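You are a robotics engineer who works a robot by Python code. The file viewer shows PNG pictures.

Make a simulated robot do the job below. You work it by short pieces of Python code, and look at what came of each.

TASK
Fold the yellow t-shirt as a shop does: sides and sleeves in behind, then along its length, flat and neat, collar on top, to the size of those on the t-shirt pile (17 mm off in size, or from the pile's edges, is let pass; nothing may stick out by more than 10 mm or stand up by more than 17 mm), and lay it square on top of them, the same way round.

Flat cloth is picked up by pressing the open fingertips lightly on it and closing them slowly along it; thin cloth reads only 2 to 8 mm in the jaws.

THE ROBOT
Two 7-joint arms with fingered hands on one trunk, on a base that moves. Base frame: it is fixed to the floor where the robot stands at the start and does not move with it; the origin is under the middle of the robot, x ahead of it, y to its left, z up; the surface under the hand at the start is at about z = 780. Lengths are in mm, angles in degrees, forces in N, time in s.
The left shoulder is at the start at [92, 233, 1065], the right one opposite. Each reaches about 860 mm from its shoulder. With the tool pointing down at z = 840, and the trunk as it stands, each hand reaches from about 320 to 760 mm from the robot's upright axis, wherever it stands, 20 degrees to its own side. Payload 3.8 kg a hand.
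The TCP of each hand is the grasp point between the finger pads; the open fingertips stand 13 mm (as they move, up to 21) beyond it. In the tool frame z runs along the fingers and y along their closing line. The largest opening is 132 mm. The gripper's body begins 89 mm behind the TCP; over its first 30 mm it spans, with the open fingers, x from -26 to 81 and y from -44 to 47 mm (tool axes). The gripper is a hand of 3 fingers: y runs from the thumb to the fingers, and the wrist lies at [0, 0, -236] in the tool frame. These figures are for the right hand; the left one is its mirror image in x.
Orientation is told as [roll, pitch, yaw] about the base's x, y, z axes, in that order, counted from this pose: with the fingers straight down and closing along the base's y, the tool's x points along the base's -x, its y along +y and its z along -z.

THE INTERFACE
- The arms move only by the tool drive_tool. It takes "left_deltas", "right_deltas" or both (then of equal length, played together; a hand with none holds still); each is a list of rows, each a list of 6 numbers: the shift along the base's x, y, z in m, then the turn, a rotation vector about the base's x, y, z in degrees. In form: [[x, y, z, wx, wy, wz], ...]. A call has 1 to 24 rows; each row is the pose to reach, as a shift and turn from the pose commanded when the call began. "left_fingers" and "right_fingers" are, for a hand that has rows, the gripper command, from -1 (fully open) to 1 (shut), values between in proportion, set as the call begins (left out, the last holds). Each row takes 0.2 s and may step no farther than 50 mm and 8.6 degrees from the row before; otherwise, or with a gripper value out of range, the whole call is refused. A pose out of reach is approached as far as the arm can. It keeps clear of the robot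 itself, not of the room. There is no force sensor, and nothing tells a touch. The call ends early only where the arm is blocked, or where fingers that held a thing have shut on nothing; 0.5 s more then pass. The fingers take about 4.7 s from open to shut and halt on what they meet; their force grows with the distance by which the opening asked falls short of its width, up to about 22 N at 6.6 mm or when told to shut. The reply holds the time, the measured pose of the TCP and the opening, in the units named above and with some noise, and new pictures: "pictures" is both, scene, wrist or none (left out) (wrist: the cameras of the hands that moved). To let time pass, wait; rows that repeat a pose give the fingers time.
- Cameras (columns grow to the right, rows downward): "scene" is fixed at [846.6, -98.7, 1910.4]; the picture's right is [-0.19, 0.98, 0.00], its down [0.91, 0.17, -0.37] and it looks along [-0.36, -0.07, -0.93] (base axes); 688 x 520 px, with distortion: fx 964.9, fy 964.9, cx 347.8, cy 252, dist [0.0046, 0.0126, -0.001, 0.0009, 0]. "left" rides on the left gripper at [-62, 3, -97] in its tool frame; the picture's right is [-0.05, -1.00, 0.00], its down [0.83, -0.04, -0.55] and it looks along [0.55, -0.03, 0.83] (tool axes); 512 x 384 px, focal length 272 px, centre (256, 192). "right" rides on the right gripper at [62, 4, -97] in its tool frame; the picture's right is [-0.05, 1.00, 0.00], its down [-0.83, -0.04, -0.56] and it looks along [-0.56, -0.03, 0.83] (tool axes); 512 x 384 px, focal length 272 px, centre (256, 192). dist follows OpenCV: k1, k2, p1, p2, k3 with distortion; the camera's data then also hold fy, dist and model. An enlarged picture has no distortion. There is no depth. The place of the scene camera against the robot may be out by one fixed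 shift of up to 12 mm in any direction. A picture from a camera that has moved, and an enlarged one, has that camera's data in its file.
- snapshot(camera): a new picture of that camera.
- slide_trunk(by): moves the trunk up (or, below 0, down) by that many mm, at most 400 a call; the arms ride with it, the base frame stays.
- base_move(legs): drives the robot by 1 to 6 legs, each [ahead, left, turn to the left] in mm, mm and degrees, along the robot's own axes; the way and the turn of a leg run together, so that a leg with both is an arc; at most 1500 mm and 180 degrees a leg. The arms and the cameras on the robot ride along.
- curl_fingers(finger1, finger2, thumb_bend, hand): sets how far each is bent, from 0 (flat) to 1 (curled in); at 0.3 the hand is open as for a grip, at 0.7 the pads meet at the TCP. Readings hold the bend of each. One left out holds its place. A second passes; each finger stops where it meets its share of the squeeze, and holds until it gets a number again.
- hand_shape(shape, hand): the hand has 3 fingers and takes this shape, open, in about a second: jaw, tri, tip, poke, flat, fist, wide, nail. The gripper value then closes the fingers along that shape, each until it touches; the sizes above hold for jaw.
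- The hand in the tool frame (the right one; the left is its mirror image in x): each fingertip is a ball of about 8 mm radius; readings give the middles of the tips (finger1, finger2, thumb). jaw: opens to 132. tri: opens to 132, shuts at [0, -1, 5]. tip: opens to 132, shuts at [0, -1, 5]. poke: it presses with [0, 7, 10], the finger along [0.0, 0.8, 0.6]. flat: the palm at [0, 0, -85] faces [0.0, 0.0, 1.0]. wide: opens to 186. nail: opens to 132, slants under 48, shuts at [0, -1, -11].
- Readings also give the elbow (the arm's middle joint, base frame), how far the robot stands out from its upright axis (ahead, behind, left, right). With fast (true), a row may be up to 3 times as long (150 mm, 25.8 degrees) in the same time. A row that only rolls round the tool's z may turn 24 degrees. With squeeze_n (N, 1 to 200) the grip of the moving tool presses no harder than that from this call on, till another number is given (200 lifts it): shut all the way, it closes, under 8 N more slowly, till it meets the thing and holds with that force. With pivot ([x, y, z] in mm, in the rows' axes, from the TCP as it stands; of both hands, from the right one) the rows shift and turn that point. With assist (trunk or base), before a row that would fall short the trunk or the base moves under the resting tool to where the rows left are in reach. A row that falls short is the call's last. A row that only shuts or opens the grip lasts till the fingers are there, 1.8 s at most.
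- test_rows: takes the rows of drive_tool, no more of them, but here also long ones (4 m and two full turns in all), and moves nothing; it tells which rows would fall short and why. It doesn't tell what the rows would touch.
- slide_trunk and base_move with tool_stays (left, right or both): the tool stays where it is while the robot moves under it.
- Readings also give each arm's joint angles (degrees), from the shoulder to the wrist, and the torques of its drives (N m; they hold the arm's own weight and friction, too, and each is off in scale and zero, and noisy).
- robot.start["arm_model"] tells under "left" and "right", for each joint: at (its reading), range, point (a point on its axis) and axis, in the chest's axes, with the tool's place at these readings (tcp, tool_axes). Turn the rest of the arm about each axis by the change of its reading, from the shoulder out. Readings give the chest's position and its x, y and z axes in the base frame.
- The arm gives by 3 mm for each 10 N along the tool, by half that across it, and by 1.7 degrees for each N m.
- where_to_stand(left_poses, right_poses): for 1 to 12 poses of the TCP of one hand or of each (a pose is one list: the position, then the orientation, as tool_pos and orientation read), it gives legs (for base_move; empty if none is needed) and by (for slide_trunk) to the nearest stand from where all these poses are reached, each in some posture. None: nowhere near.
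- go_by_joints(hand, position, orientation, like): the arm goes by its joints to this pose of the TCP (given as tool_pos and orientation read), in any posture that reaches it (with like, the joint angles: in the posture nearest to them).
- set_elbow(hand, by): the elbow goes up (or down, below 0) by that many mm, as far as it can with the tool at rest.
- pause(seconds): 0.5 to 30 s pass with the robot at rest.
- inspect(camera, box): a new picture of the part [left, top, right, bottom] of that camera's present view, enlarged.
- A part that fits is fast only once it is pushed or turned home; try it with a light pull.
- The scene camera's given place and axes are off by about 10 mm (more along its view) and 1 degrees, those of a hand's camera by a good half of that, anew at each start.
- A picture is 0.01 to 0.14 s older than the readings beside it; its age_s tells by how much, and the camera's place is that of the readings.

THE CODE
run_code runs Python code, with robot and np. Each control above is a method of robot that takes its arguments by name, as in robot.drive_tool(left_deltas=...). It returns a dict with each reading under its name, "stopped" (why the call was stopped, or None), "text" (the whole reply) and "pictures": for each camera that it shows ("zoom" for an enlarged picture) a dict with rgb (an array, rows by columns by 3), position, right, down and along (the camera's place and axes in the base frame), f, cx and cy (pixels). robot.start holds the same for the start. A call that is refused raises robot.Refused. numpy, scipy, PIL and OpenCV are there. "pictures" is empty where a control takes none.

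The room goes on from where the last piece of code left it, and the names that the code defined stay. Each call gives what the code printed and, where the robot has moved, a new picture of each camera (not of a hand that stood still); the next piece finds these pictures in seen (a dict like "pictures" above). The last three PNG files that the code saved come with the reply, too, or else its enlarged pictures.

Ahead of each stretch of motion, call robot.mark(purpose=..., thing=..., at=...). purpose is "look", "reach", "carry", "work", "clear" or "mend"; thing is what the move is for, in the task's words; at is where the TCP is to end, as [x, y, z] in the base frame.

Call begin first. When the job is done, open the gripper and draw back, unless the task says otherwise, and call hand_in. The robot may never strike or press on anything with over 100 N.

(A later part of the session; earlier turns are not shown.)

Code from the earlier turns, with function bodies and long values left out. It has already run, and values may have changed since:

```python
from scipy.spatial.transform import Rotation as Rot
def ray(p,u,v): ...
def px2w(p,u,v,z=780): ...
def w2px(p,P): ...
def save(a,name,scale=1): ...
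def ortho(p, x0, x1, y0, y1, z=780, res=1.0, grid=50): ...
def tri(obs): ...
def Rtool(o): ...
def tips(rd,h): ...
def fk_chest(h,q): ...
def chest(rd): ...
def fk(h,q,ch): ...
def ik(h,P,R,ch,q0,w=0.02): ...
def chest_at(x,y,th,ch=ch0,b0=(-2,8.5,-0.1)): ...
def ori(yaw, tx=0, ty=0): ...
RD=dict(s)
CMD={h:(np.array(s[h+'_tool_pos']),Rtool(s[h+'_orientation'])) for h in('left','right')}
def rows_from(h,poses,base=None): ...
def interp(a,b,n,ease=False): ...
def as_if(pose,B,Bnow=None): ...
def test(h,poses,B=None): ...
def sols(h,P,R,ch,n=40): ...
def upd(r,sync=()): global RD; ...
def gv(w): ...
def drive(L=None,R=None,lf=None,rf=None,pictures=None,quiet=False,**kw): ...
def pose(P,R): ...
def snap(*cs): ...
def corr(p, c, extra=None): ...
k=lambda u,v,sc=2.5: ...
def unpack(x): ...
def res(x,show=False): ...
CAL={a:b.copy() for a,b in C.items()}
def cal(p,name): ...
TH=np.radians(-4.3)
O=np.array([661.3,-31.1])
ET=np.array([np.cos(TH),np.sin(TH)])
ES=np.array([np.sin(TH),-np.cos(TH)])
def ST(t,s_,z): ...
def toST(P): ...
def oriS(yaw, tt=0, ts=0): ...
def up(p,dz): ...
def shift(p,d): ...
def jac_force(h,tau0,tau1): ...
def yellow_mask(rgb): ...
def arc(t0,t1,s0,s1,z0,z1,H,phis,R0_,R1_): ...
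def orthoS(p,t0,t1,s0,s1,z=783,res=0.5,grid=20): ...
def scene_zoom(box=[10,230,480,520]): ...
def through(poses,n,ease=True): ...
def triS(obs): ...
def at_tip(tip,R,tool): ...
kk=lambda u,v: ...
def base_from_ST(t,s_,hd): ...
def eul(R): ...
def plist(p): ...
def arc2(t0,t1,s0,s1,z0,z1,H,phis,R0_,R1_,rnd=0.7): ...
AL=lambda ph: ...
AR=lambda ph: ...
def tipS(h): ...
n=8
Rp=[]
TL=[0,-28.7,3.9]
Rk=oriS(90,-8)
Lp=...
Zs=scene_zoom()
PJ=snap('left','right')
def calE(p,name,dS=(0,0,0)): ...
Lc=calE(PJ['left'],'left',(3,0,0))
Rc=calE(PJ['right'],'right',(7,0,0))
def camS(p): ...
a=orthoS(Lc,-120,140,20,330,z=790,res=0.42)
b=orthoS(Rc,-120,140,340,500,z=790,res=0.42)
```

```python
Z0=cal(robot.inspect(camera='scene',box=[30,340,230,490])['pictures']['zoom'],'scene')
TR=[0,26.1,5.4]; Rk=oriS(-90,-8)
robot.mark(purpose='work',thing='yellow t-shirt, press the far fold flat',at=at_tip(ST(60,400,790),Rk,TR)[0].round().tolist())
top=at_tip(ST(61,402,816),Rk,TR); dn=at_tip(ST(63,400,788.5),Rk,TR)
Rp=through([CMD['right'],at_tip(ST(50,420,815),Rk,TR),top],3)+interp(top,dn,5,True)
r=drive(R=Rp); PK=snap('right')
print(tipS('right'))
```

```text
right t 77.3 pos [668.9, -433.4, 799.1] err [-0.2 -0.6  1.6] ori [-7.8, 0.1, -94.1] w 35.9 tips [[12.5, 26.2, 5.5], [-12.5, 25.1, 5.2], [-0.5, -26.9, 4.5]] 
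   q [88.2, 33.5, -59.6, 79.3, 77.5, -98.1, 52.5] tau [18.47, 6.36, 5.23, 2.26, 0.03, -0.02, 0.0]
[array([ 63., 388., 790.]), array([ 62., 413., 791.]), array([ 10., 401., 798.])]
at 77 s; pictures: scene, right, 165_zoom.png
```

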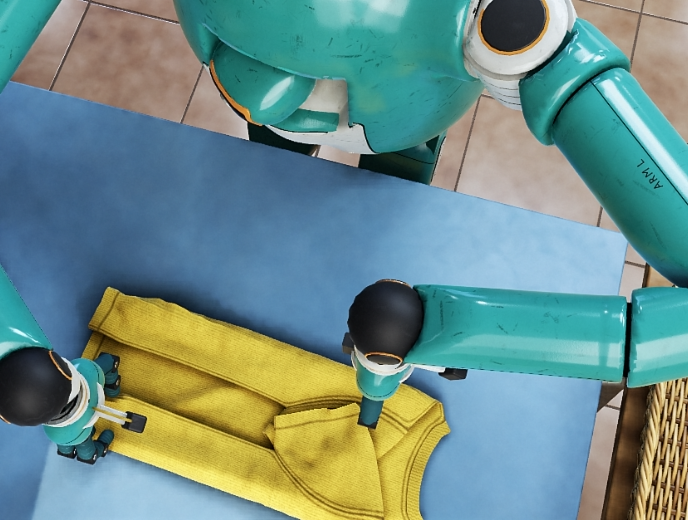

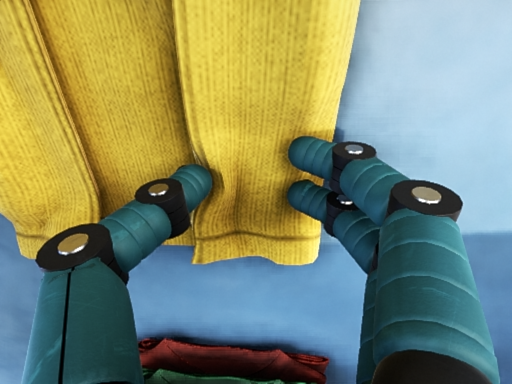

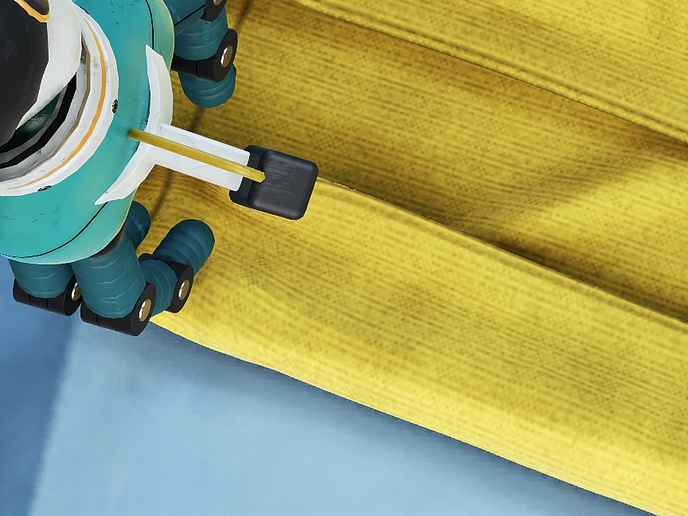

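```python
Rp=through([CMD['right'],at_tip(ST(64,396,812),Rk,TR),at_tip(ST(70,320,822),Rk,TR)],6)
r=drive(R=Rp); PK2=snap('right')
Z1_=cal(robot.inspect(camera='scene',box=[30,340,230,490])['pictures']['zoom'],'scene')
save(np.hstack([Z0['rgb'],Z1_['rgb']]),'z1.png',1.1)
save(orthoS(calE(PK2['right'],'right',(7,0,0)),-120,140,260,500,z=790,res=0.35),'z2.png'); print(camS(calE(PK2['right'],'right',(7,0,0))))
save(PK2['right']['rgb'],'right.png',2.2)
```

```text
right t 79.0 pos [681.8, -353.2, 831.5] err [-0.3  0.4  0.5] ori [-7.9, 0.0, -94.1] w 35.9 tips [[12.5, 26.2, 5.5], [-12.5, 25.1, 5.2], [-0.5, -26.9, 4.5]] 
   q [94.9, 22.2, -59.2, 70.6, 77.7, -100.8, 56.4] tau [20.86, 5.85, 5.82, 2.01, 0.14, -0.18, -0.01]
[ 70.7 252.2 934.7]
at 79 s; pictures: scene, right, z1.png, z2.png, right.png
```

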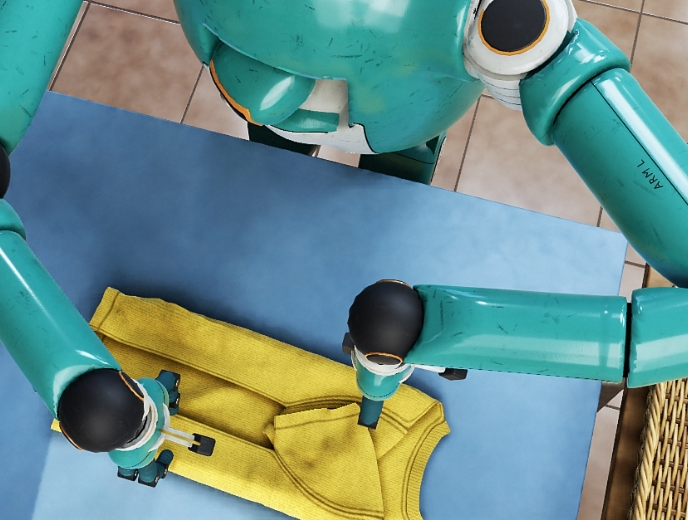

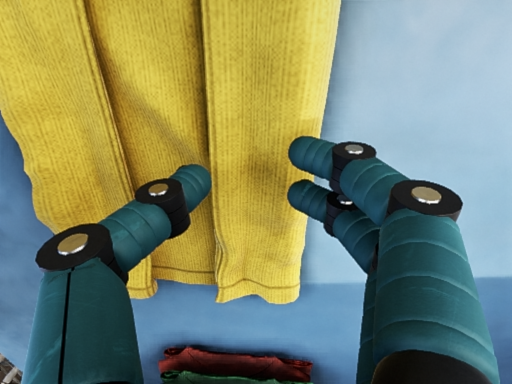

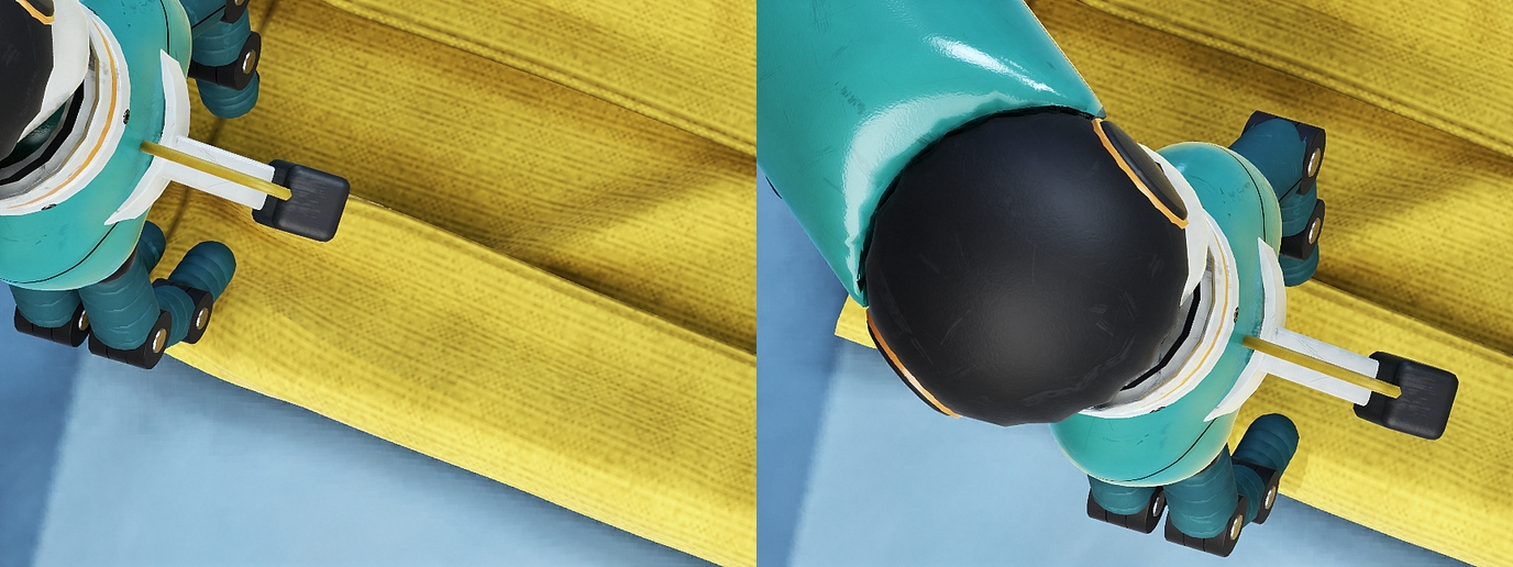

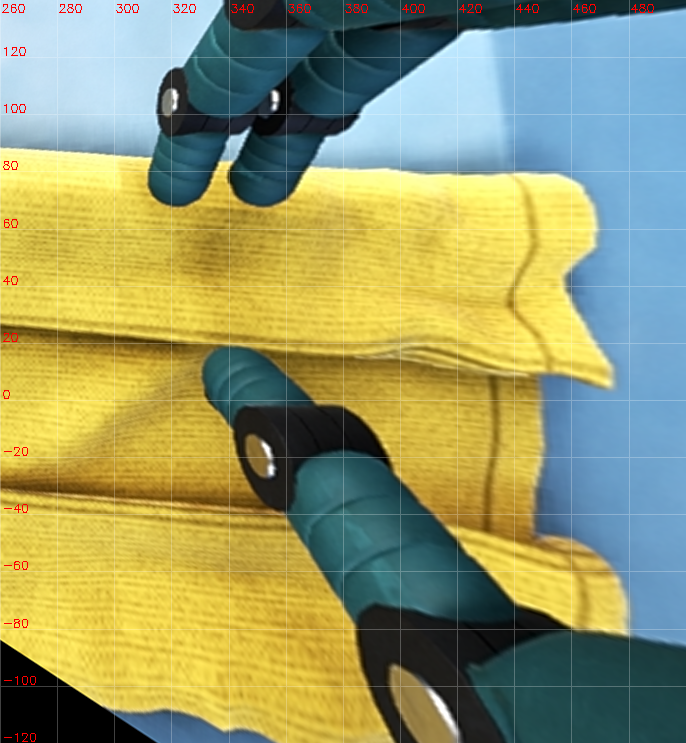

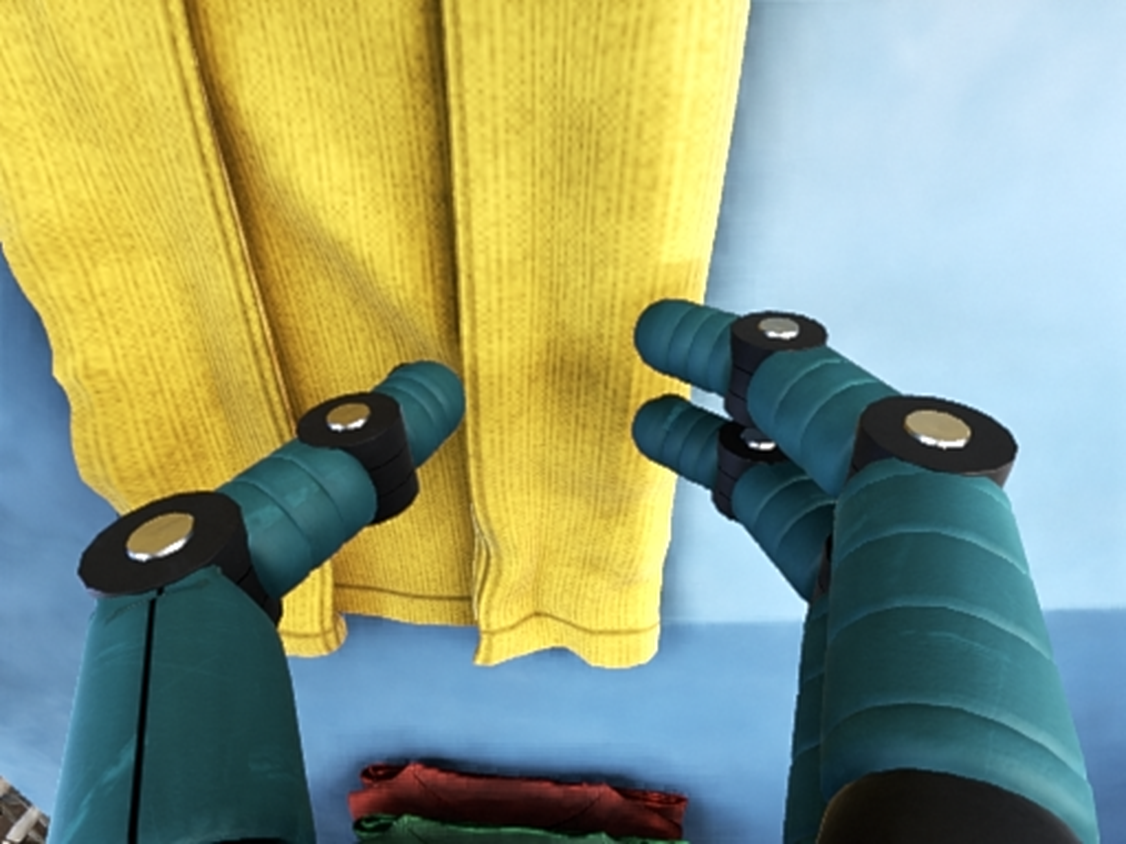

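```python
zl=robot.inspect(camera='left',box=[200,255,440,384])['pictures']['zoom']; save(zl['rgb'],'z1.png',2.2)
a=orthoS(calE(zl,'left',(3,0,0)),-130,160,220,560,z=790,res=0.45); b=orthoS(Lc,-130,160,220,560,z=790,res=0.45)
save(np.hstack([b,a]),'z2.png')
```

```text
at 79 s; pictures: z1.png, z2.png
```

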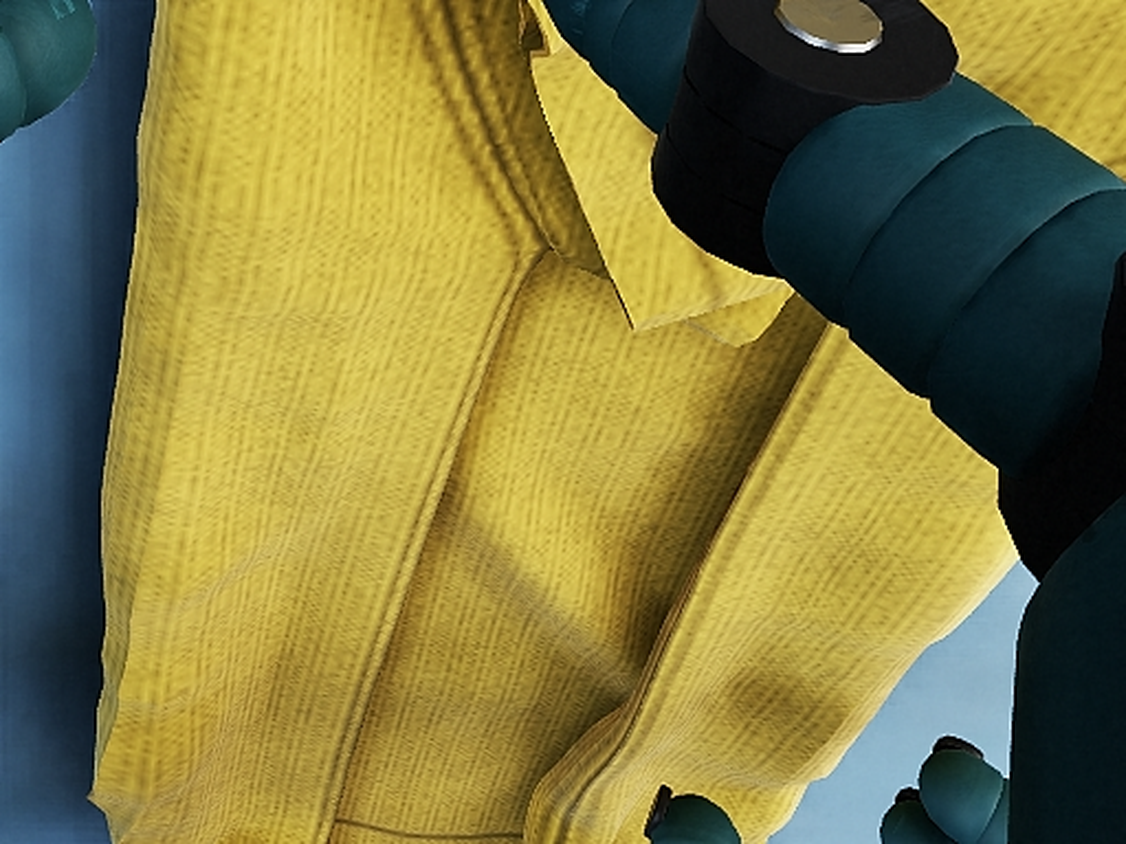

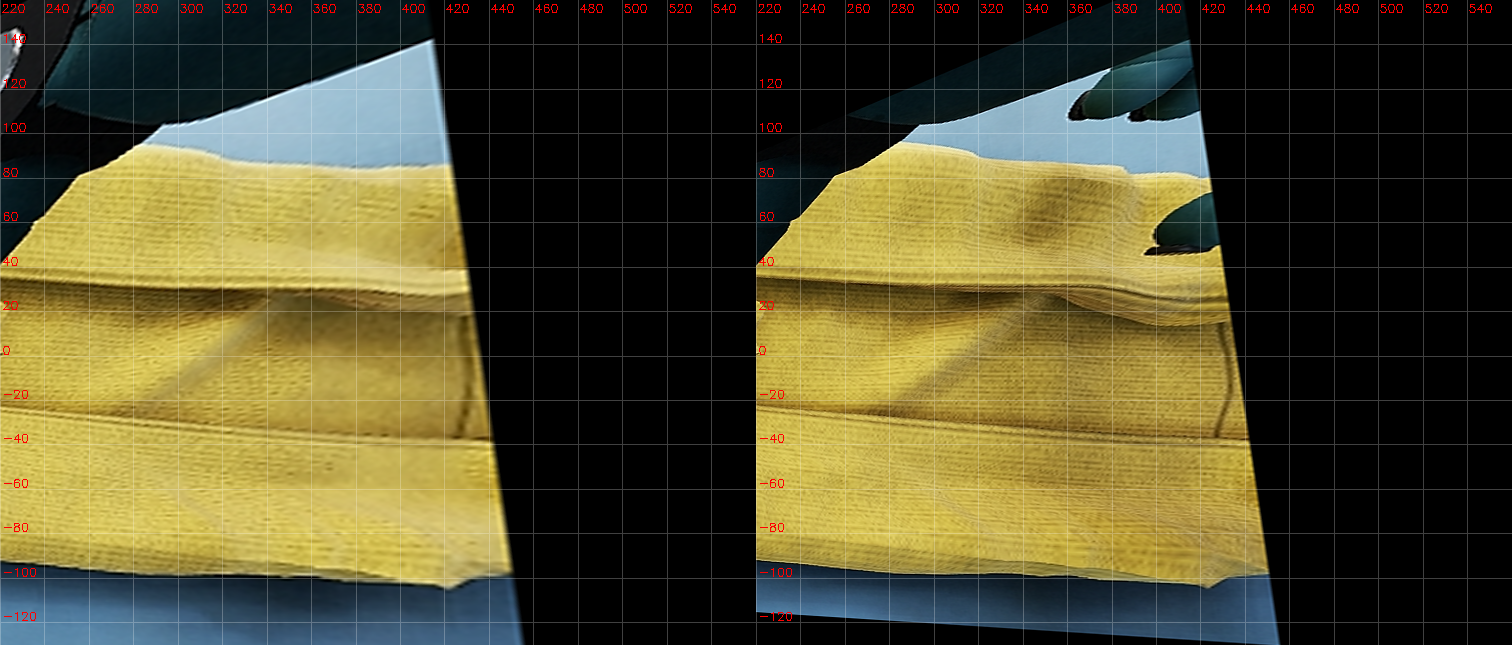

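```python
O_old,TH_old=O.copy(),TH
def setframe(o,deg):
    global O,TH,ET,ES,THD
    O=np.array(o,float); THD=deg; TH=np.radians(deg); ET=np.array([np.cos(TH),np.sin(TH)]); ES=np.array([np.sin(TH),-np.cos(TH)])
def oriS(yaw,tt=0,ts=0):
    ax=-tt*np.r_[-ES,0]+ts*np.r_[-ET,0]
    return Rot.from_rotvec(np.radians(ax)).as_matrix()@Rtool([0,0,yaw+THD])
pA=ST(10,60,0)[:2]; pB=ST(-14,440,0)[:2]; d=(pB-pA)/np.linalg.norm(pB-pA)
ang=np.degrees(np.arctan2(d[0],-d[1])); print(ang)
FSTRIP=(pA-60*d,ang); setframe(*FSTRIP)
Zs=scene_zoom(); save(orthoS(Zs,-120,120,-30,490,res=0.42,z=790),'o_scene.png')
print('base',toST(RD['robot x, y, heading'][:2]),tipS('left'),tipS('right'))
for nm,P in(('white cn',[573.4,-603]),('white cf',[675.9,-610]),('fold',[620,-826])): print(nm,toST(P).round(0))
def test2(Lp,Rp,B=None):
    if B is not None: Lp=[as_if(p,B) for p in Lp]; Rp=[as_if(p,B) for p in Rp]
    t=robot.test_rows(left_deltas=rows_from('left',Lp),right_deltas=rows_from('right',Rp))['text']
    return '\n'.join(l[:330] for l in t.split('\n') if 'fingertips at' not in l)
for yr in(-180,-170):
  Lp=[pose(ST(66,200,900),oriS(0)),pose(ST(66,300,900),oriS(0)),pose(ST(66,436,800),oriS(0)),pose(ST(66,240,980),oriS(0)),pose(ST(66,50,810),oriS(0))]
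  Rp=[pose(ST(-66,400,900),oriS(-120)),pose(ST(-66,436,900),oriS(yr)),pose(ST(-66,436,800),oriS(yr)),pose(ST(-66,240,980),oriS(yr)),pose(ST(-66,50,810),oriS(yr))]
  print(yr,test2(Lp,Rp))
Rp=[pose(ST(-66,400,900),oriS(-45)),pose(ST(-66,436,900),oriS(0)),pose(ST(-66,436,800),oriS(0)),pose(ST(-66,240,980),oriS(0)),pose(ST(-66,50,810),oriS(0))]
print(0,test2(Lp,Rp))
```

```text
-7.913880752003644
base [-459.4681456   296.63442413] [array([-105.,   95.,  851.]), array([-103.,  119.,  852.]), array([-48., 103., 850.])] [array([ 75., 303., 822.]), array([ 76., 328., 823.]), array([ 24., 319., 831.])]
white cn [-22. 579.]
white cf [ 80. 572.]
fold [ 55. 794.]
-180 every row is in reach
-170 every row is in reach
0 every row is in reach
at 79 s; pictures: scene, o_scene.png
```

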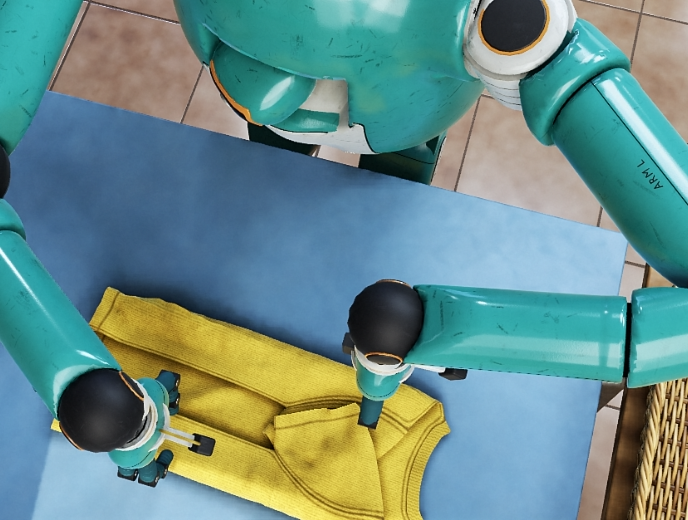

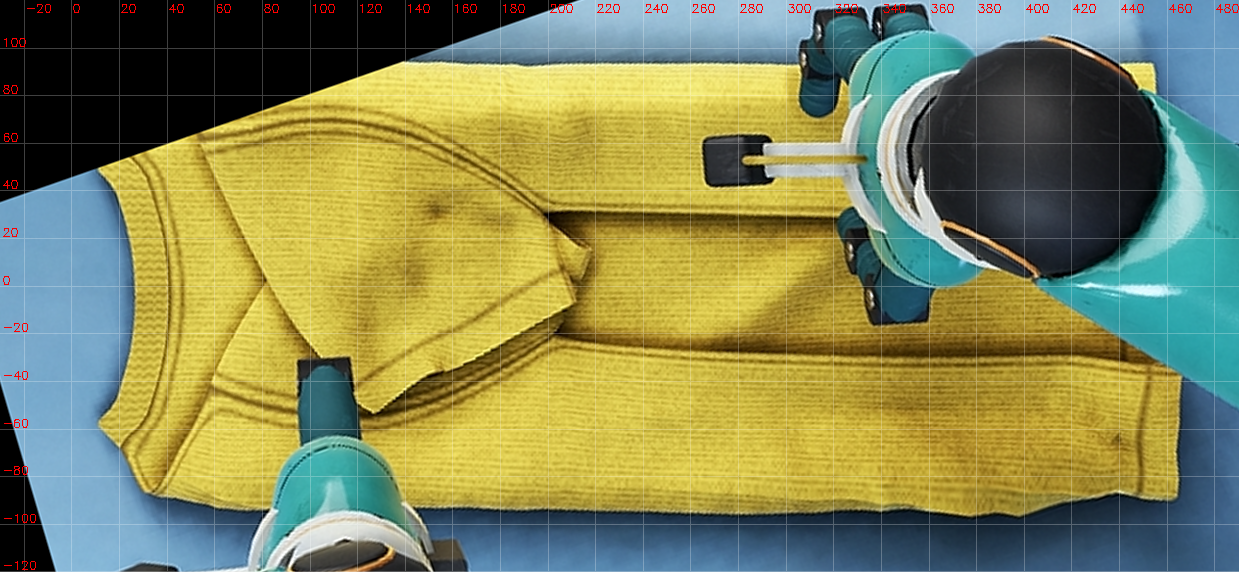

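```python
def pair(c,z,psi,half,yl,yr,tilt=0):
    # psi: turn of the pair (deg, CCW); at psi 0 the left hand is on the +t side
    e=np.array([np.cos(TH+np.radians(psi)),np.sin(TH+np.radians(psi)),0]); C_=ST(c[0],c[1],z)
    Rt=Rot.from_rotvec(e*np.radians(tilt)).as_matrix()
    return pose(C_+half*e,Rt@oriS(yl+psi)),pose(C_-half*e,Rt@oriS(yr+psi))
for yr in(-180,0):
    Lp=[pose(ST(66,200,900),oriS(0)),pose(ST(66,45,800),oriS(0))]
    Rp=[pose(ST(-66,400,900),oriS((yr-90)/2)),pose(ST(-68,45,800),oriS(yr))]
    for c,z,psi in(((0,100),950,0),((0,140),1030,0),((0,190),1050,30),((0,240),1070,60),((0,290),1075,90),((0,340),1075,120),((0,390),1075,150),((0,440),1075,184),((0,340),950,184),((0,250),870,184)):
        a,b=pair(c,z,psi,68,0,yr); Lp.append(a); Rp.append(b)
    print(yr,test2(Lp,Rp))
```

```text
-180 every row is in reach
0 right hand would fall short: row 8 (row 8: joint 1, 3, 5, 7 at its end (1 is at the shoulder); short by 0.0 mm and 6.0 degrees; another posture of the arm reaches the last pose; with assist the robot looks for a place from which the rows are in reach)
at 79 s; pictures: scene
```

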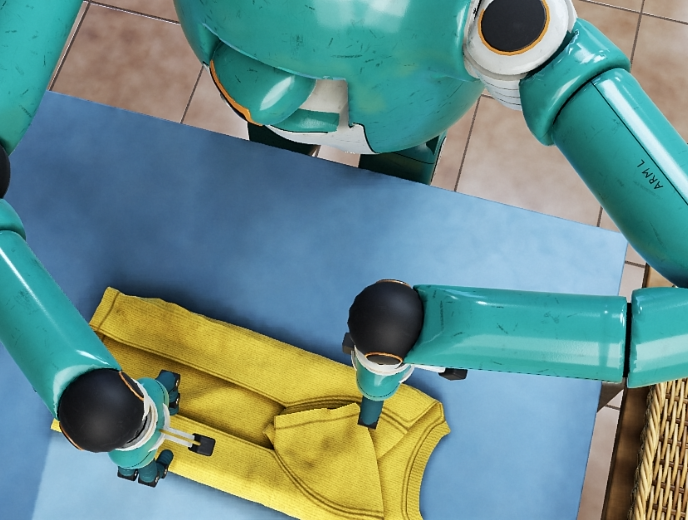

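```python
hl=pose(ST(62,423,835),oriS(0)); hr=pose(ST(-70,432,835),oriS(-180))
robot.mark(purpose='reach',thing='yellow t-shirt, hem',at=ST(62,423,800).round().tolist())
Lp=through([CMD['left'],pose(ST(-20,200,875),oriS(60)),pose(ST(50,360,865),oriS(14)),hl],17)
Rp=through([CMD['right'],pose(ST(0,380,850),oriS(-130,-4)),hr],15)+[hr]*2
print(test2(Lp,Rp))
r=drive(L=Lp,R=Rp)
PL=snap('left','right')
a=orthoS(cal(PL['left'],'left'),-120,120,340,520,z=788,res=0.3); b=orthoS(cal(PL['right'],'right'),-120,120,340,520,z=788,res=0.3)
save(np.hstack([a,b]),'z1.png'); print(camS(cal(PL['left'],'left')),camS(cal(PL['right'],'right')))
```

```text
every row is in reach
left t 82.8 pos [678.3, -460.1, 835.4] err [ 0.1 -0.3  0.4] ori [0.3, 0.0, -8.0] w 40.8 tips [[-11.7, 27.5, 5.2], [12.2, 28.0, 4.5], [-0.1, -28.7, 3.9]] 
   q [108.8, 18.4, -79.5, 63.8, -90.7, 83.8, -16.7] tau [10.82, 6.78, 4.73, 2.81, -0.08, -0.04, -0.02]
right t 82.8 pos [545.4, -450.6, 835.9] err [-0.8 -0.1  0.9] ori [-0.1, -0.2, 172.0] w 35.9 tips [[12.5, 26.2, 5.5], [-12.5, 25.1, 5.2], [-0.5, -26.9, 4.5]] 
   q [78.1, 48.0, -53.2, 121.0, 75.5, -102.7, 168.8] tau [16.06, 5.64, 5.69, 1.13, 0.09, -0.03, -0.01]
[126.6 416.7 928.6] [ -3.3 436.  940.6]
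at 83 s; pictures: scene, right, left, z1.png
```

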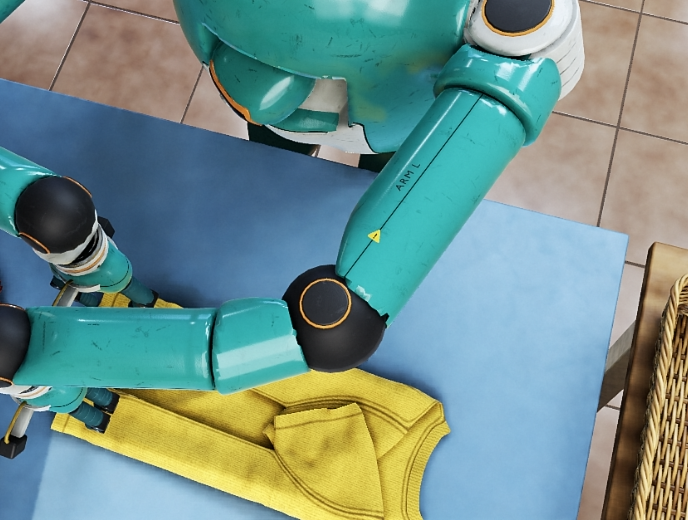

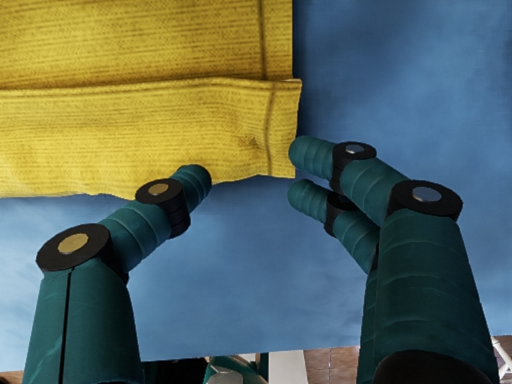

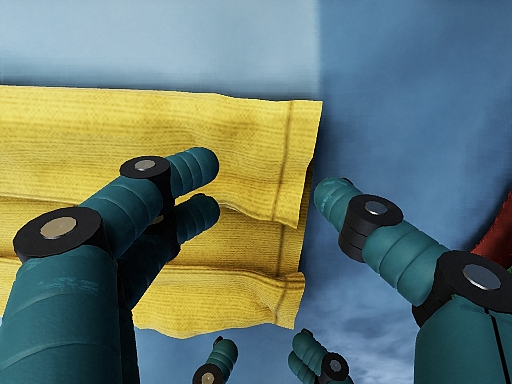

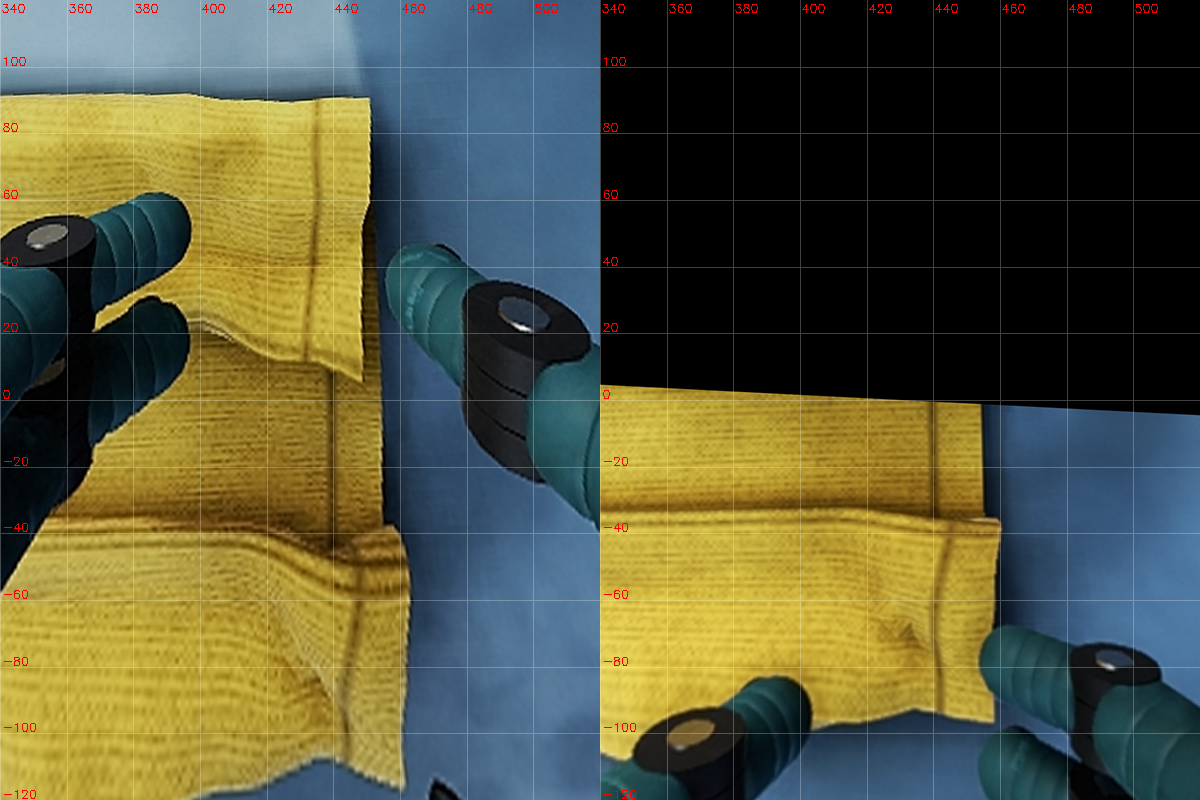

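```python
RL=oriS(0,0,-1.0); RR=oriS(-175,0,1.0)
gl=pose(ST(63,416,798.5),RL); gr=pose(ST(-65,424.5,795.5),RR)
print([np.r_[toST(gl[0]+RL@np.array(t)),(gl[0]+RL@np.array(t))[2]].round(1) for t in RD['left_fingertips']])
print([np.r_[toST(gr[0]+RR@np.array(t)),(gr[0]+RR@np.array(t))[2]].round(1) for t in RD['right_fingertips']])
Lp=interp(CMD['left'],up(gl,18),3,True)+interp(up(gl,18),gl,5,True); Rp=interp(CMD['right'],up(gr,18),3,True)+interp(up(gr,18),gr,5,True)
print(test2(Lp,Rp))
r=drive(L=Lp,R=Rp)
```

```text
[array([ 74.7, 388.4, 793.8]), array([ 50.8, 387.9, 794.5]), array([ 63.1, 444.6, 794.1])]
[array([-50.3, 449.6, 790.4]), array([-75.3, 450.7, 790.8]), array([-67.8, 397.8, 790.5])]
every row is in reach
left t 84.8 pos [679.4, -452.6, 799.9] err [-0.8  0.4  1.4] ori [0.7, 0.0, -7.9] w 40.8 tips [[-11.7, 27.5, 5.2], [12.2, 28.0, 4.5], [-0.1, -28.7, 3.9]] 
   q [106.0, 17.9, -81.2, 63.3, -92.5, 81.3, -17.1] tau [10.2, 5.38, 4.45, 2.24, 0.06, 0.04, -0.01]
right t 84.8 pos [551.6, -443.5, 797.6] err [-0.6  0.3  2.1] ori [0.9, 0.0, 177.1] w 36.1 tips [[12.5, 26.2, 5.5], [-12.0, 25.9, 4.6], [-0.5, -26.9, 4.5]] 
   q [77.3, 46.1, -58.4, 117.8, 70.6, -99.1, 162.9] tau [14.53, 5.55, 4.63, 1.23, 0.13, 0.0, -0.04]
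at 85 s; pictures: scene, right, left
```

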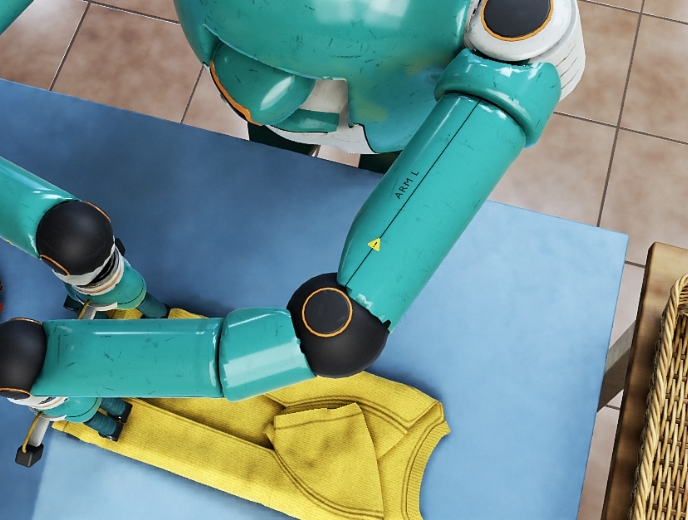

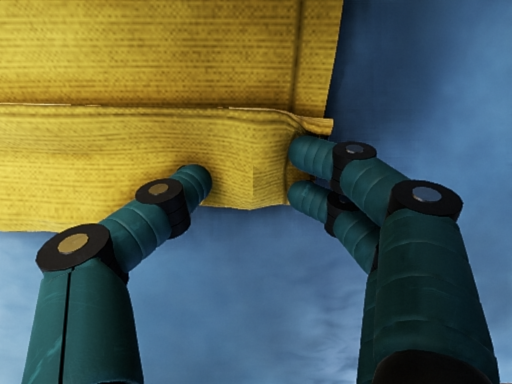

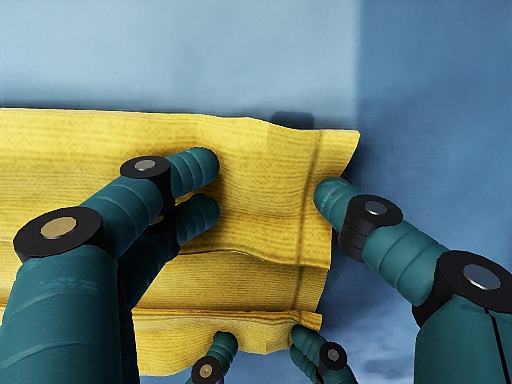

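```python
robot.mark(purpose='work',thing='yellow t-shirt, pinch the hem',at=ST(63,396,799).round().tolist())
bl=pose(ST(63,396,797.8),RL); br=pose(ST(-66.5,407.5,795.3),RR)
r=drive(L=interp(CMD['left'],bl,6)+[bl]*2,R=interp(CMD['right'],br,5)+[br]*3,lf=1,rf=1)
a=robot.inspect(camera='left',box=[150,90,370,270])['pictures']['zoom']['rgb']; b=robot.inspect(camera='right',box=[140,80,360,260])['pictures']['zoom']['rgb']
save(np.hstack([a,b]),'z1.png',1.4)
```

```text
left t 86.9 pos [682.3, -433.2, 800.9] err [-0.6 -0.   3.1] ori [0.7, 0.0, -7.9] w 0.0 tips [[-12.3, 9.5, 6.6], [12.2, 10.1, 6.3], [-0.2, -12.5, 5.1]] 
   q [105.3, 21.8, -81.3, 68.2, -92.8, 81.2, -16.1] tau [9.86, 5.53, 3.88, 2.52, -0.1, -0.12, -0.03]
right t 86.9 pos [552.9, -427.1, 798.2] err [-0.2 -0.4  2.9] ori [0.9, 0.1, 177.1] w 1.3 tips [[12.2, 8.4, 6.3], [-11.6, 8.1, 5.9], [-0.4, -14.1, 5.2]] 
   q [78.3, 43.2, -59.0, 116.8, 70.0, -100.0, 164.7] tau [12.62, 4.93, 3.59, 1.3, 0.2, 0.55, -0.02]
at 87 s; pictures: scene, right, left, z1.png
```

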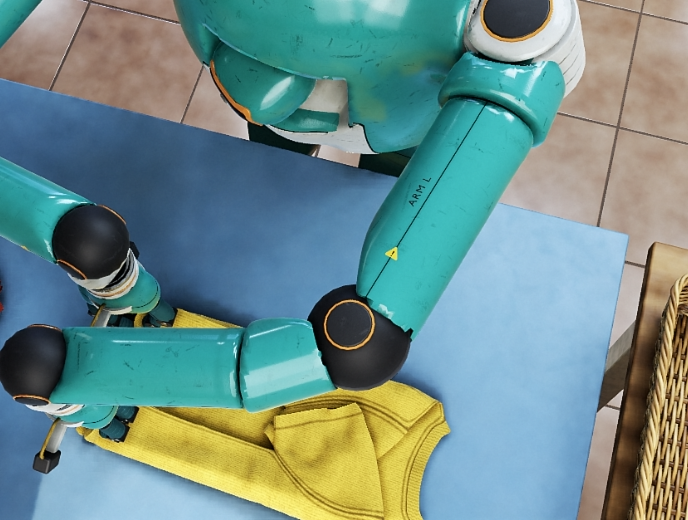

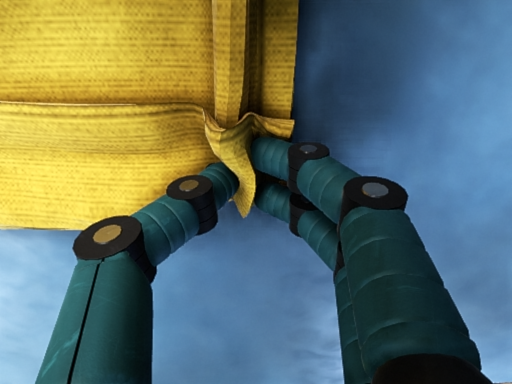

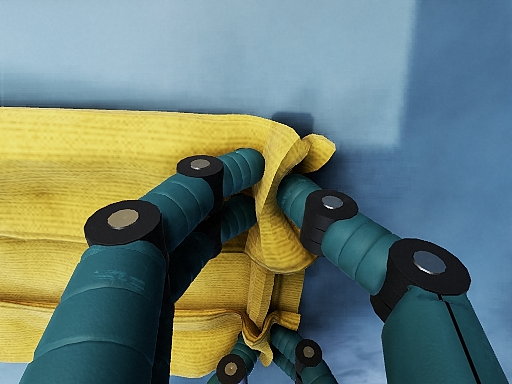

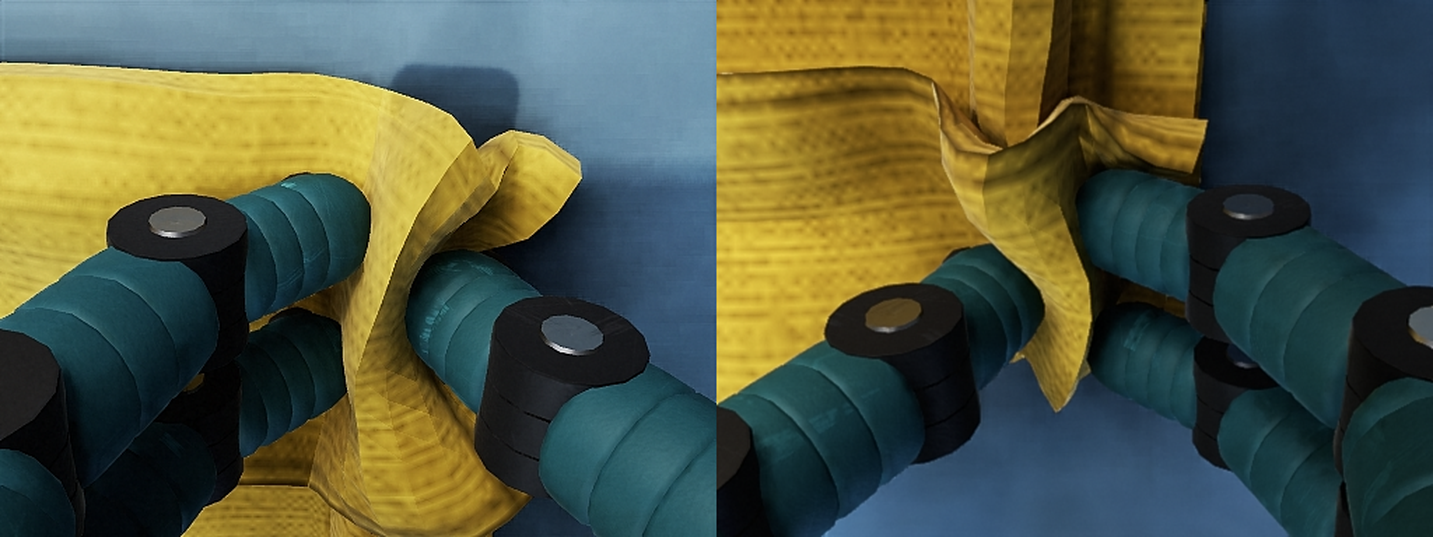

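```python
CMD0=dict(CMD)
def arcS(t0,t1,s0,s1,z0,z1,H,phis,R0_,R1_,rnd=0.65): return arc2(t0,t1,s0,s1,z0,z1,H,phis,R0_,R1_,rnd)
AL=lambda ph: arcS(63,63,396,96,800.5,830,128,ph,CMD0['left'][1],oriS(3,0,22))
AR=lambda ph: arcS(-66.5,-66.5,407.5,85,798,830,133,ph,CMD0['right'][1],oriS(-172,0,22))
u=np.arange(1,23)/22; ph=180*(0.6*u+0.4*(u*u*(3-2*u)))
print(test2(AL(ph),AR(ph)))
```

```text
right hand would fall short: row 19, 20, 21, 22 (row 19: joint 2 at its end (1 is at the shoulder); short by 8.0 mm and 1.0 degrees; no clear posture reaches the last pose from here; it does with the base 0.0 mm ahead and 200.0 to the left and the trunk moved by -150.0; with assist the robot looks for a place from which the rows
at 87 s; pictures: scene
```

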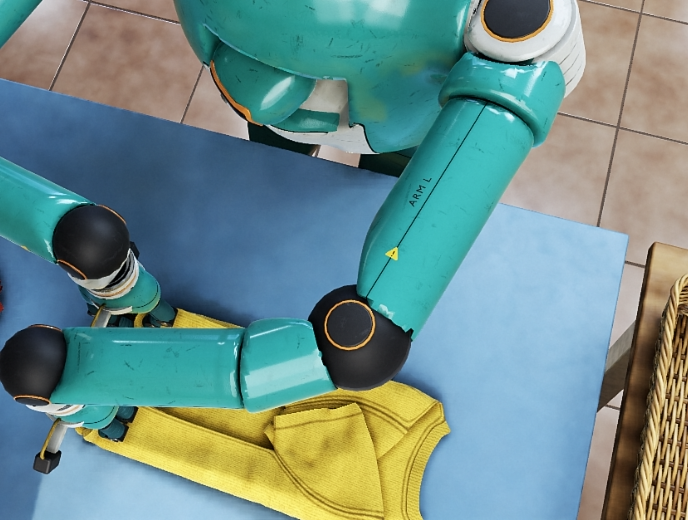

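```python
for tl in (12,6,0):
    AL=lambda ph: arcS(63,63,396,90,800.5,828,128,ph,CMD0['left'][1],oriS(3,0,tl))
    AR=lambda ph: arcS(-66.5,-66.5,407.5,79,798,828,133,ph,CMD0['right'][1],oriS(-172,0,tl))
    ph2=np.linspace(0,180,13)[1:]
    extraL=[pose(ST(63,50,815),oriS(0,0,-8)),pose(ST(63,0,812),oriS(0,0,-8)),pose(ST(66,50,800),oriS(0))]
    extraR=[pose(ST(-66,45,815),oriS(-172,0,-8)),pose(ST(-66,-5,812),oriS(-172,0,-8)),pose(ST(-70,50,800),oriS(-170))]
    print(tl,test2(AL(ph2)+extraL,AR(ph2)+extraR))
```

```text
12 every row is in reach
6 every row is in reach
0 every row is in reach
at 87 s; pictures: scene
```

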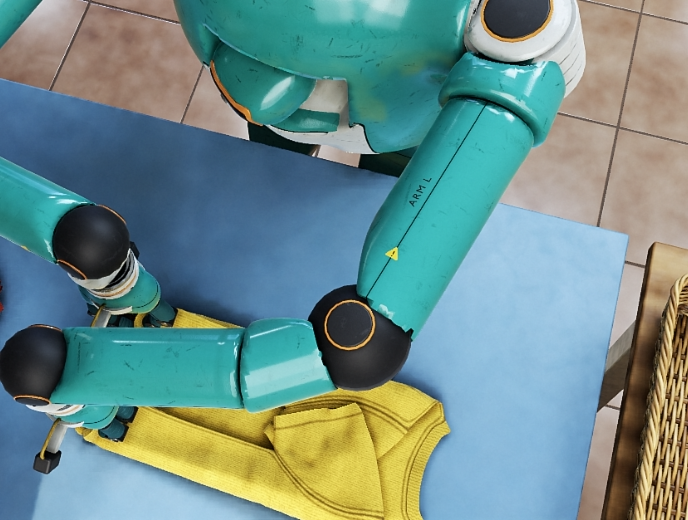

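```python
AL=lambda ph: arcS(63,63,396,96,800.5,830,128,ph,CMD0['left'][1],oriS(3,0,12))
AR=lambda ph: arcS(-66.5,-66.5,407.5,85,798,830,133,ph,CMD0['right'][1],oriS(-172,0,12))
robot.mark(purpose='work',thing='yellow t-shirt, fold it along its length',at=ST(63,96,830).round().tolist())
r=drive(L=AL(ph),R=AR(ph))
Zs=scene_zoom([150,250,500,520]); save(orthoS(Zs,-120,120,-30,300,res=0.3,z=795),'o_scene.png'); save(Zs['rgb'],'z1.png',1.8)
```

```text
left t 93.7 pos [724.1, -135.3, 830.4] err [-0.1  0.7  0.4] ori [-11.9, 0.4, -5.1] w 0.0 tips [[-12.0, 5.7, 5.4], [11.9, 5.7, 5.5], [-0.2, -12.5, 5.1]] 
   q [86.7, 76.4, -71.1, 103.4, -83.9, 69.3, -36.8] tau [6.82, 9.78, 6.39, 2.45, 0.14, -0.29, -0.05]
right t 93.7 pos [597.1, -107.4, 830.8] err [-0.4 -0.1  0.8] ori [11.9, -1.5, 179.7] w 0.8 tips [[11.9, 4.8, 4.7], [-12.3, 5.8, 4.9], [-0.2, -10.9, 3.6]] 
   q [133.1, -20.4, -109.8, 37.0, 127.3, -81.2, 153.5] tau [15.13, 10.41, 2.58, -4.67, 0.03, -0.18, -0.03]
at 94 s; pictures: scene, right, left, o_scene.png, z1.png
```

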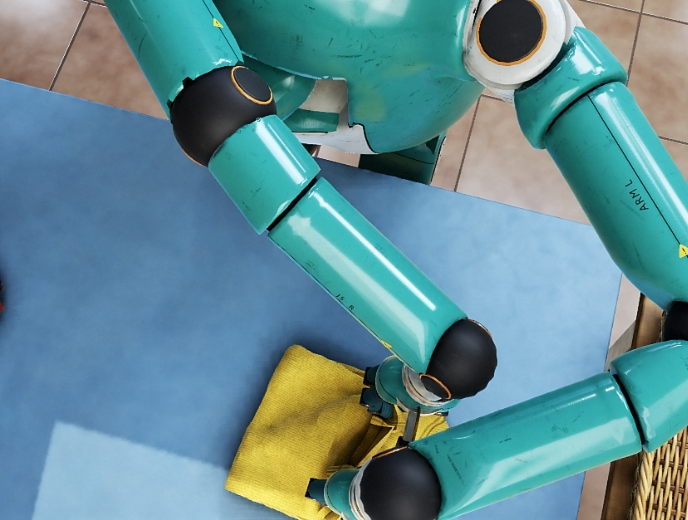

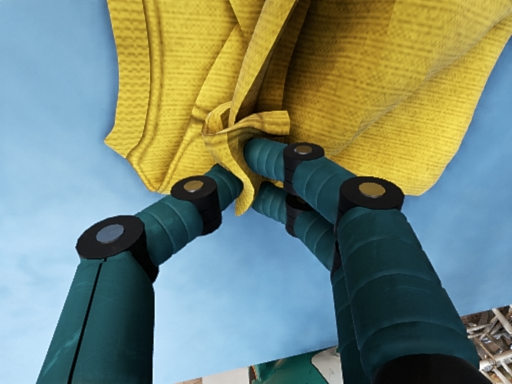

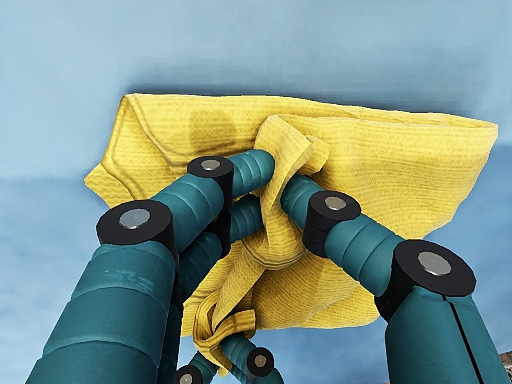

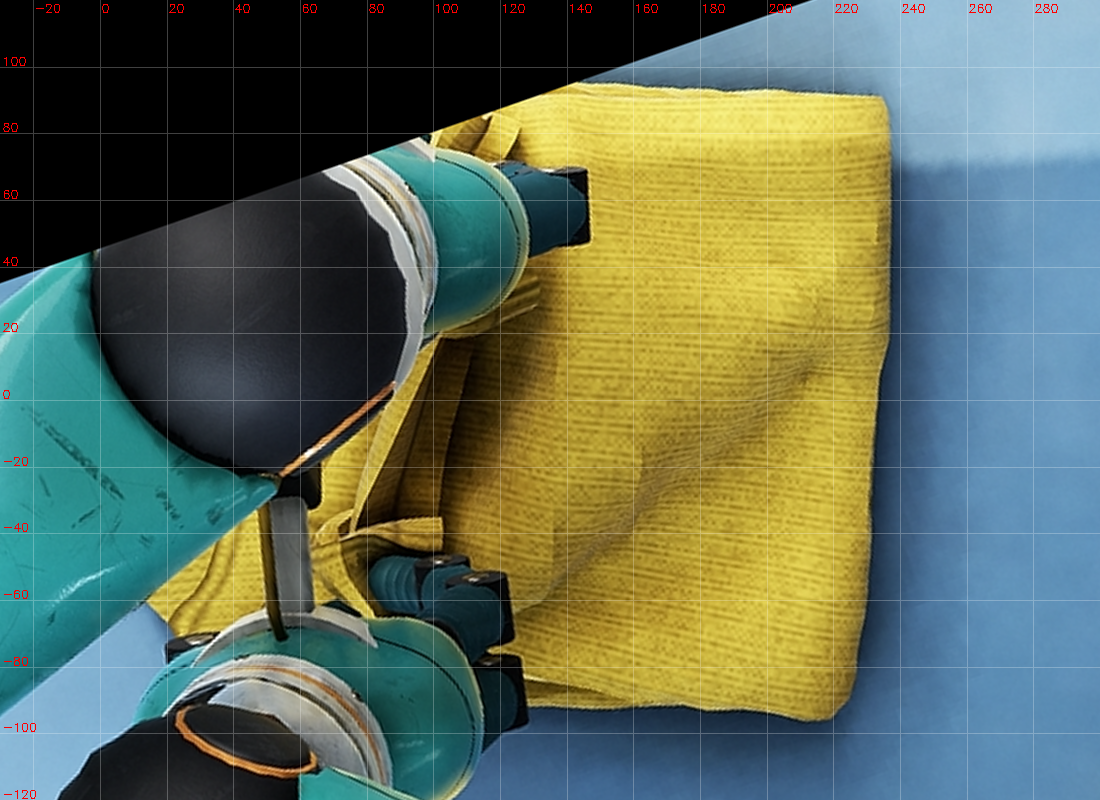

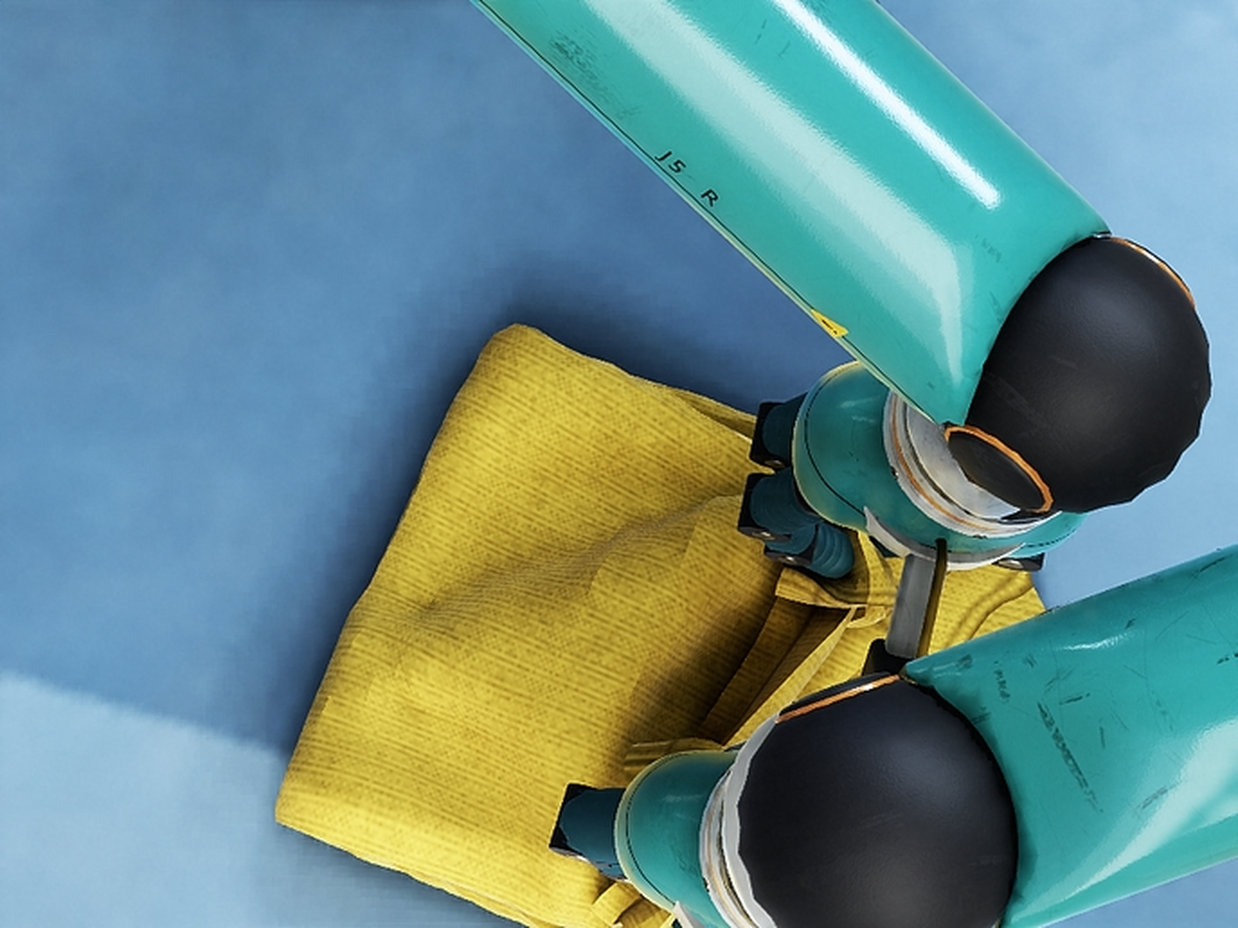

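```python
PM=snap('left','right')
a=orthoS(cal(PM['left'],'left'),-120,120,-20,260,z=786,res=0.38); b=orthoS(cal(PM['right'],'right'),-120,120,-20,260,z=786,res=0.38)
save(np.hstack([a,b]),'z1.png'); print(camS(cal(PM['left'],'left')),camS(cal(PM['right'],'right')))
print(tipS('left'),tipS('right'))
```

```text
[126.5  65.8 920.1] [2.000e-01 5.800e+01 9.324e+02]
[array([ 75.,  90., 824.]), array([ 51.,  91., 824.]), array([ 64., 109., 828.])] [array([-54.,  89., 827.]), array([-78.,  93., 828.]), array([-69.,  75., 825.])]
at 97 s; pictures: z1.png
```

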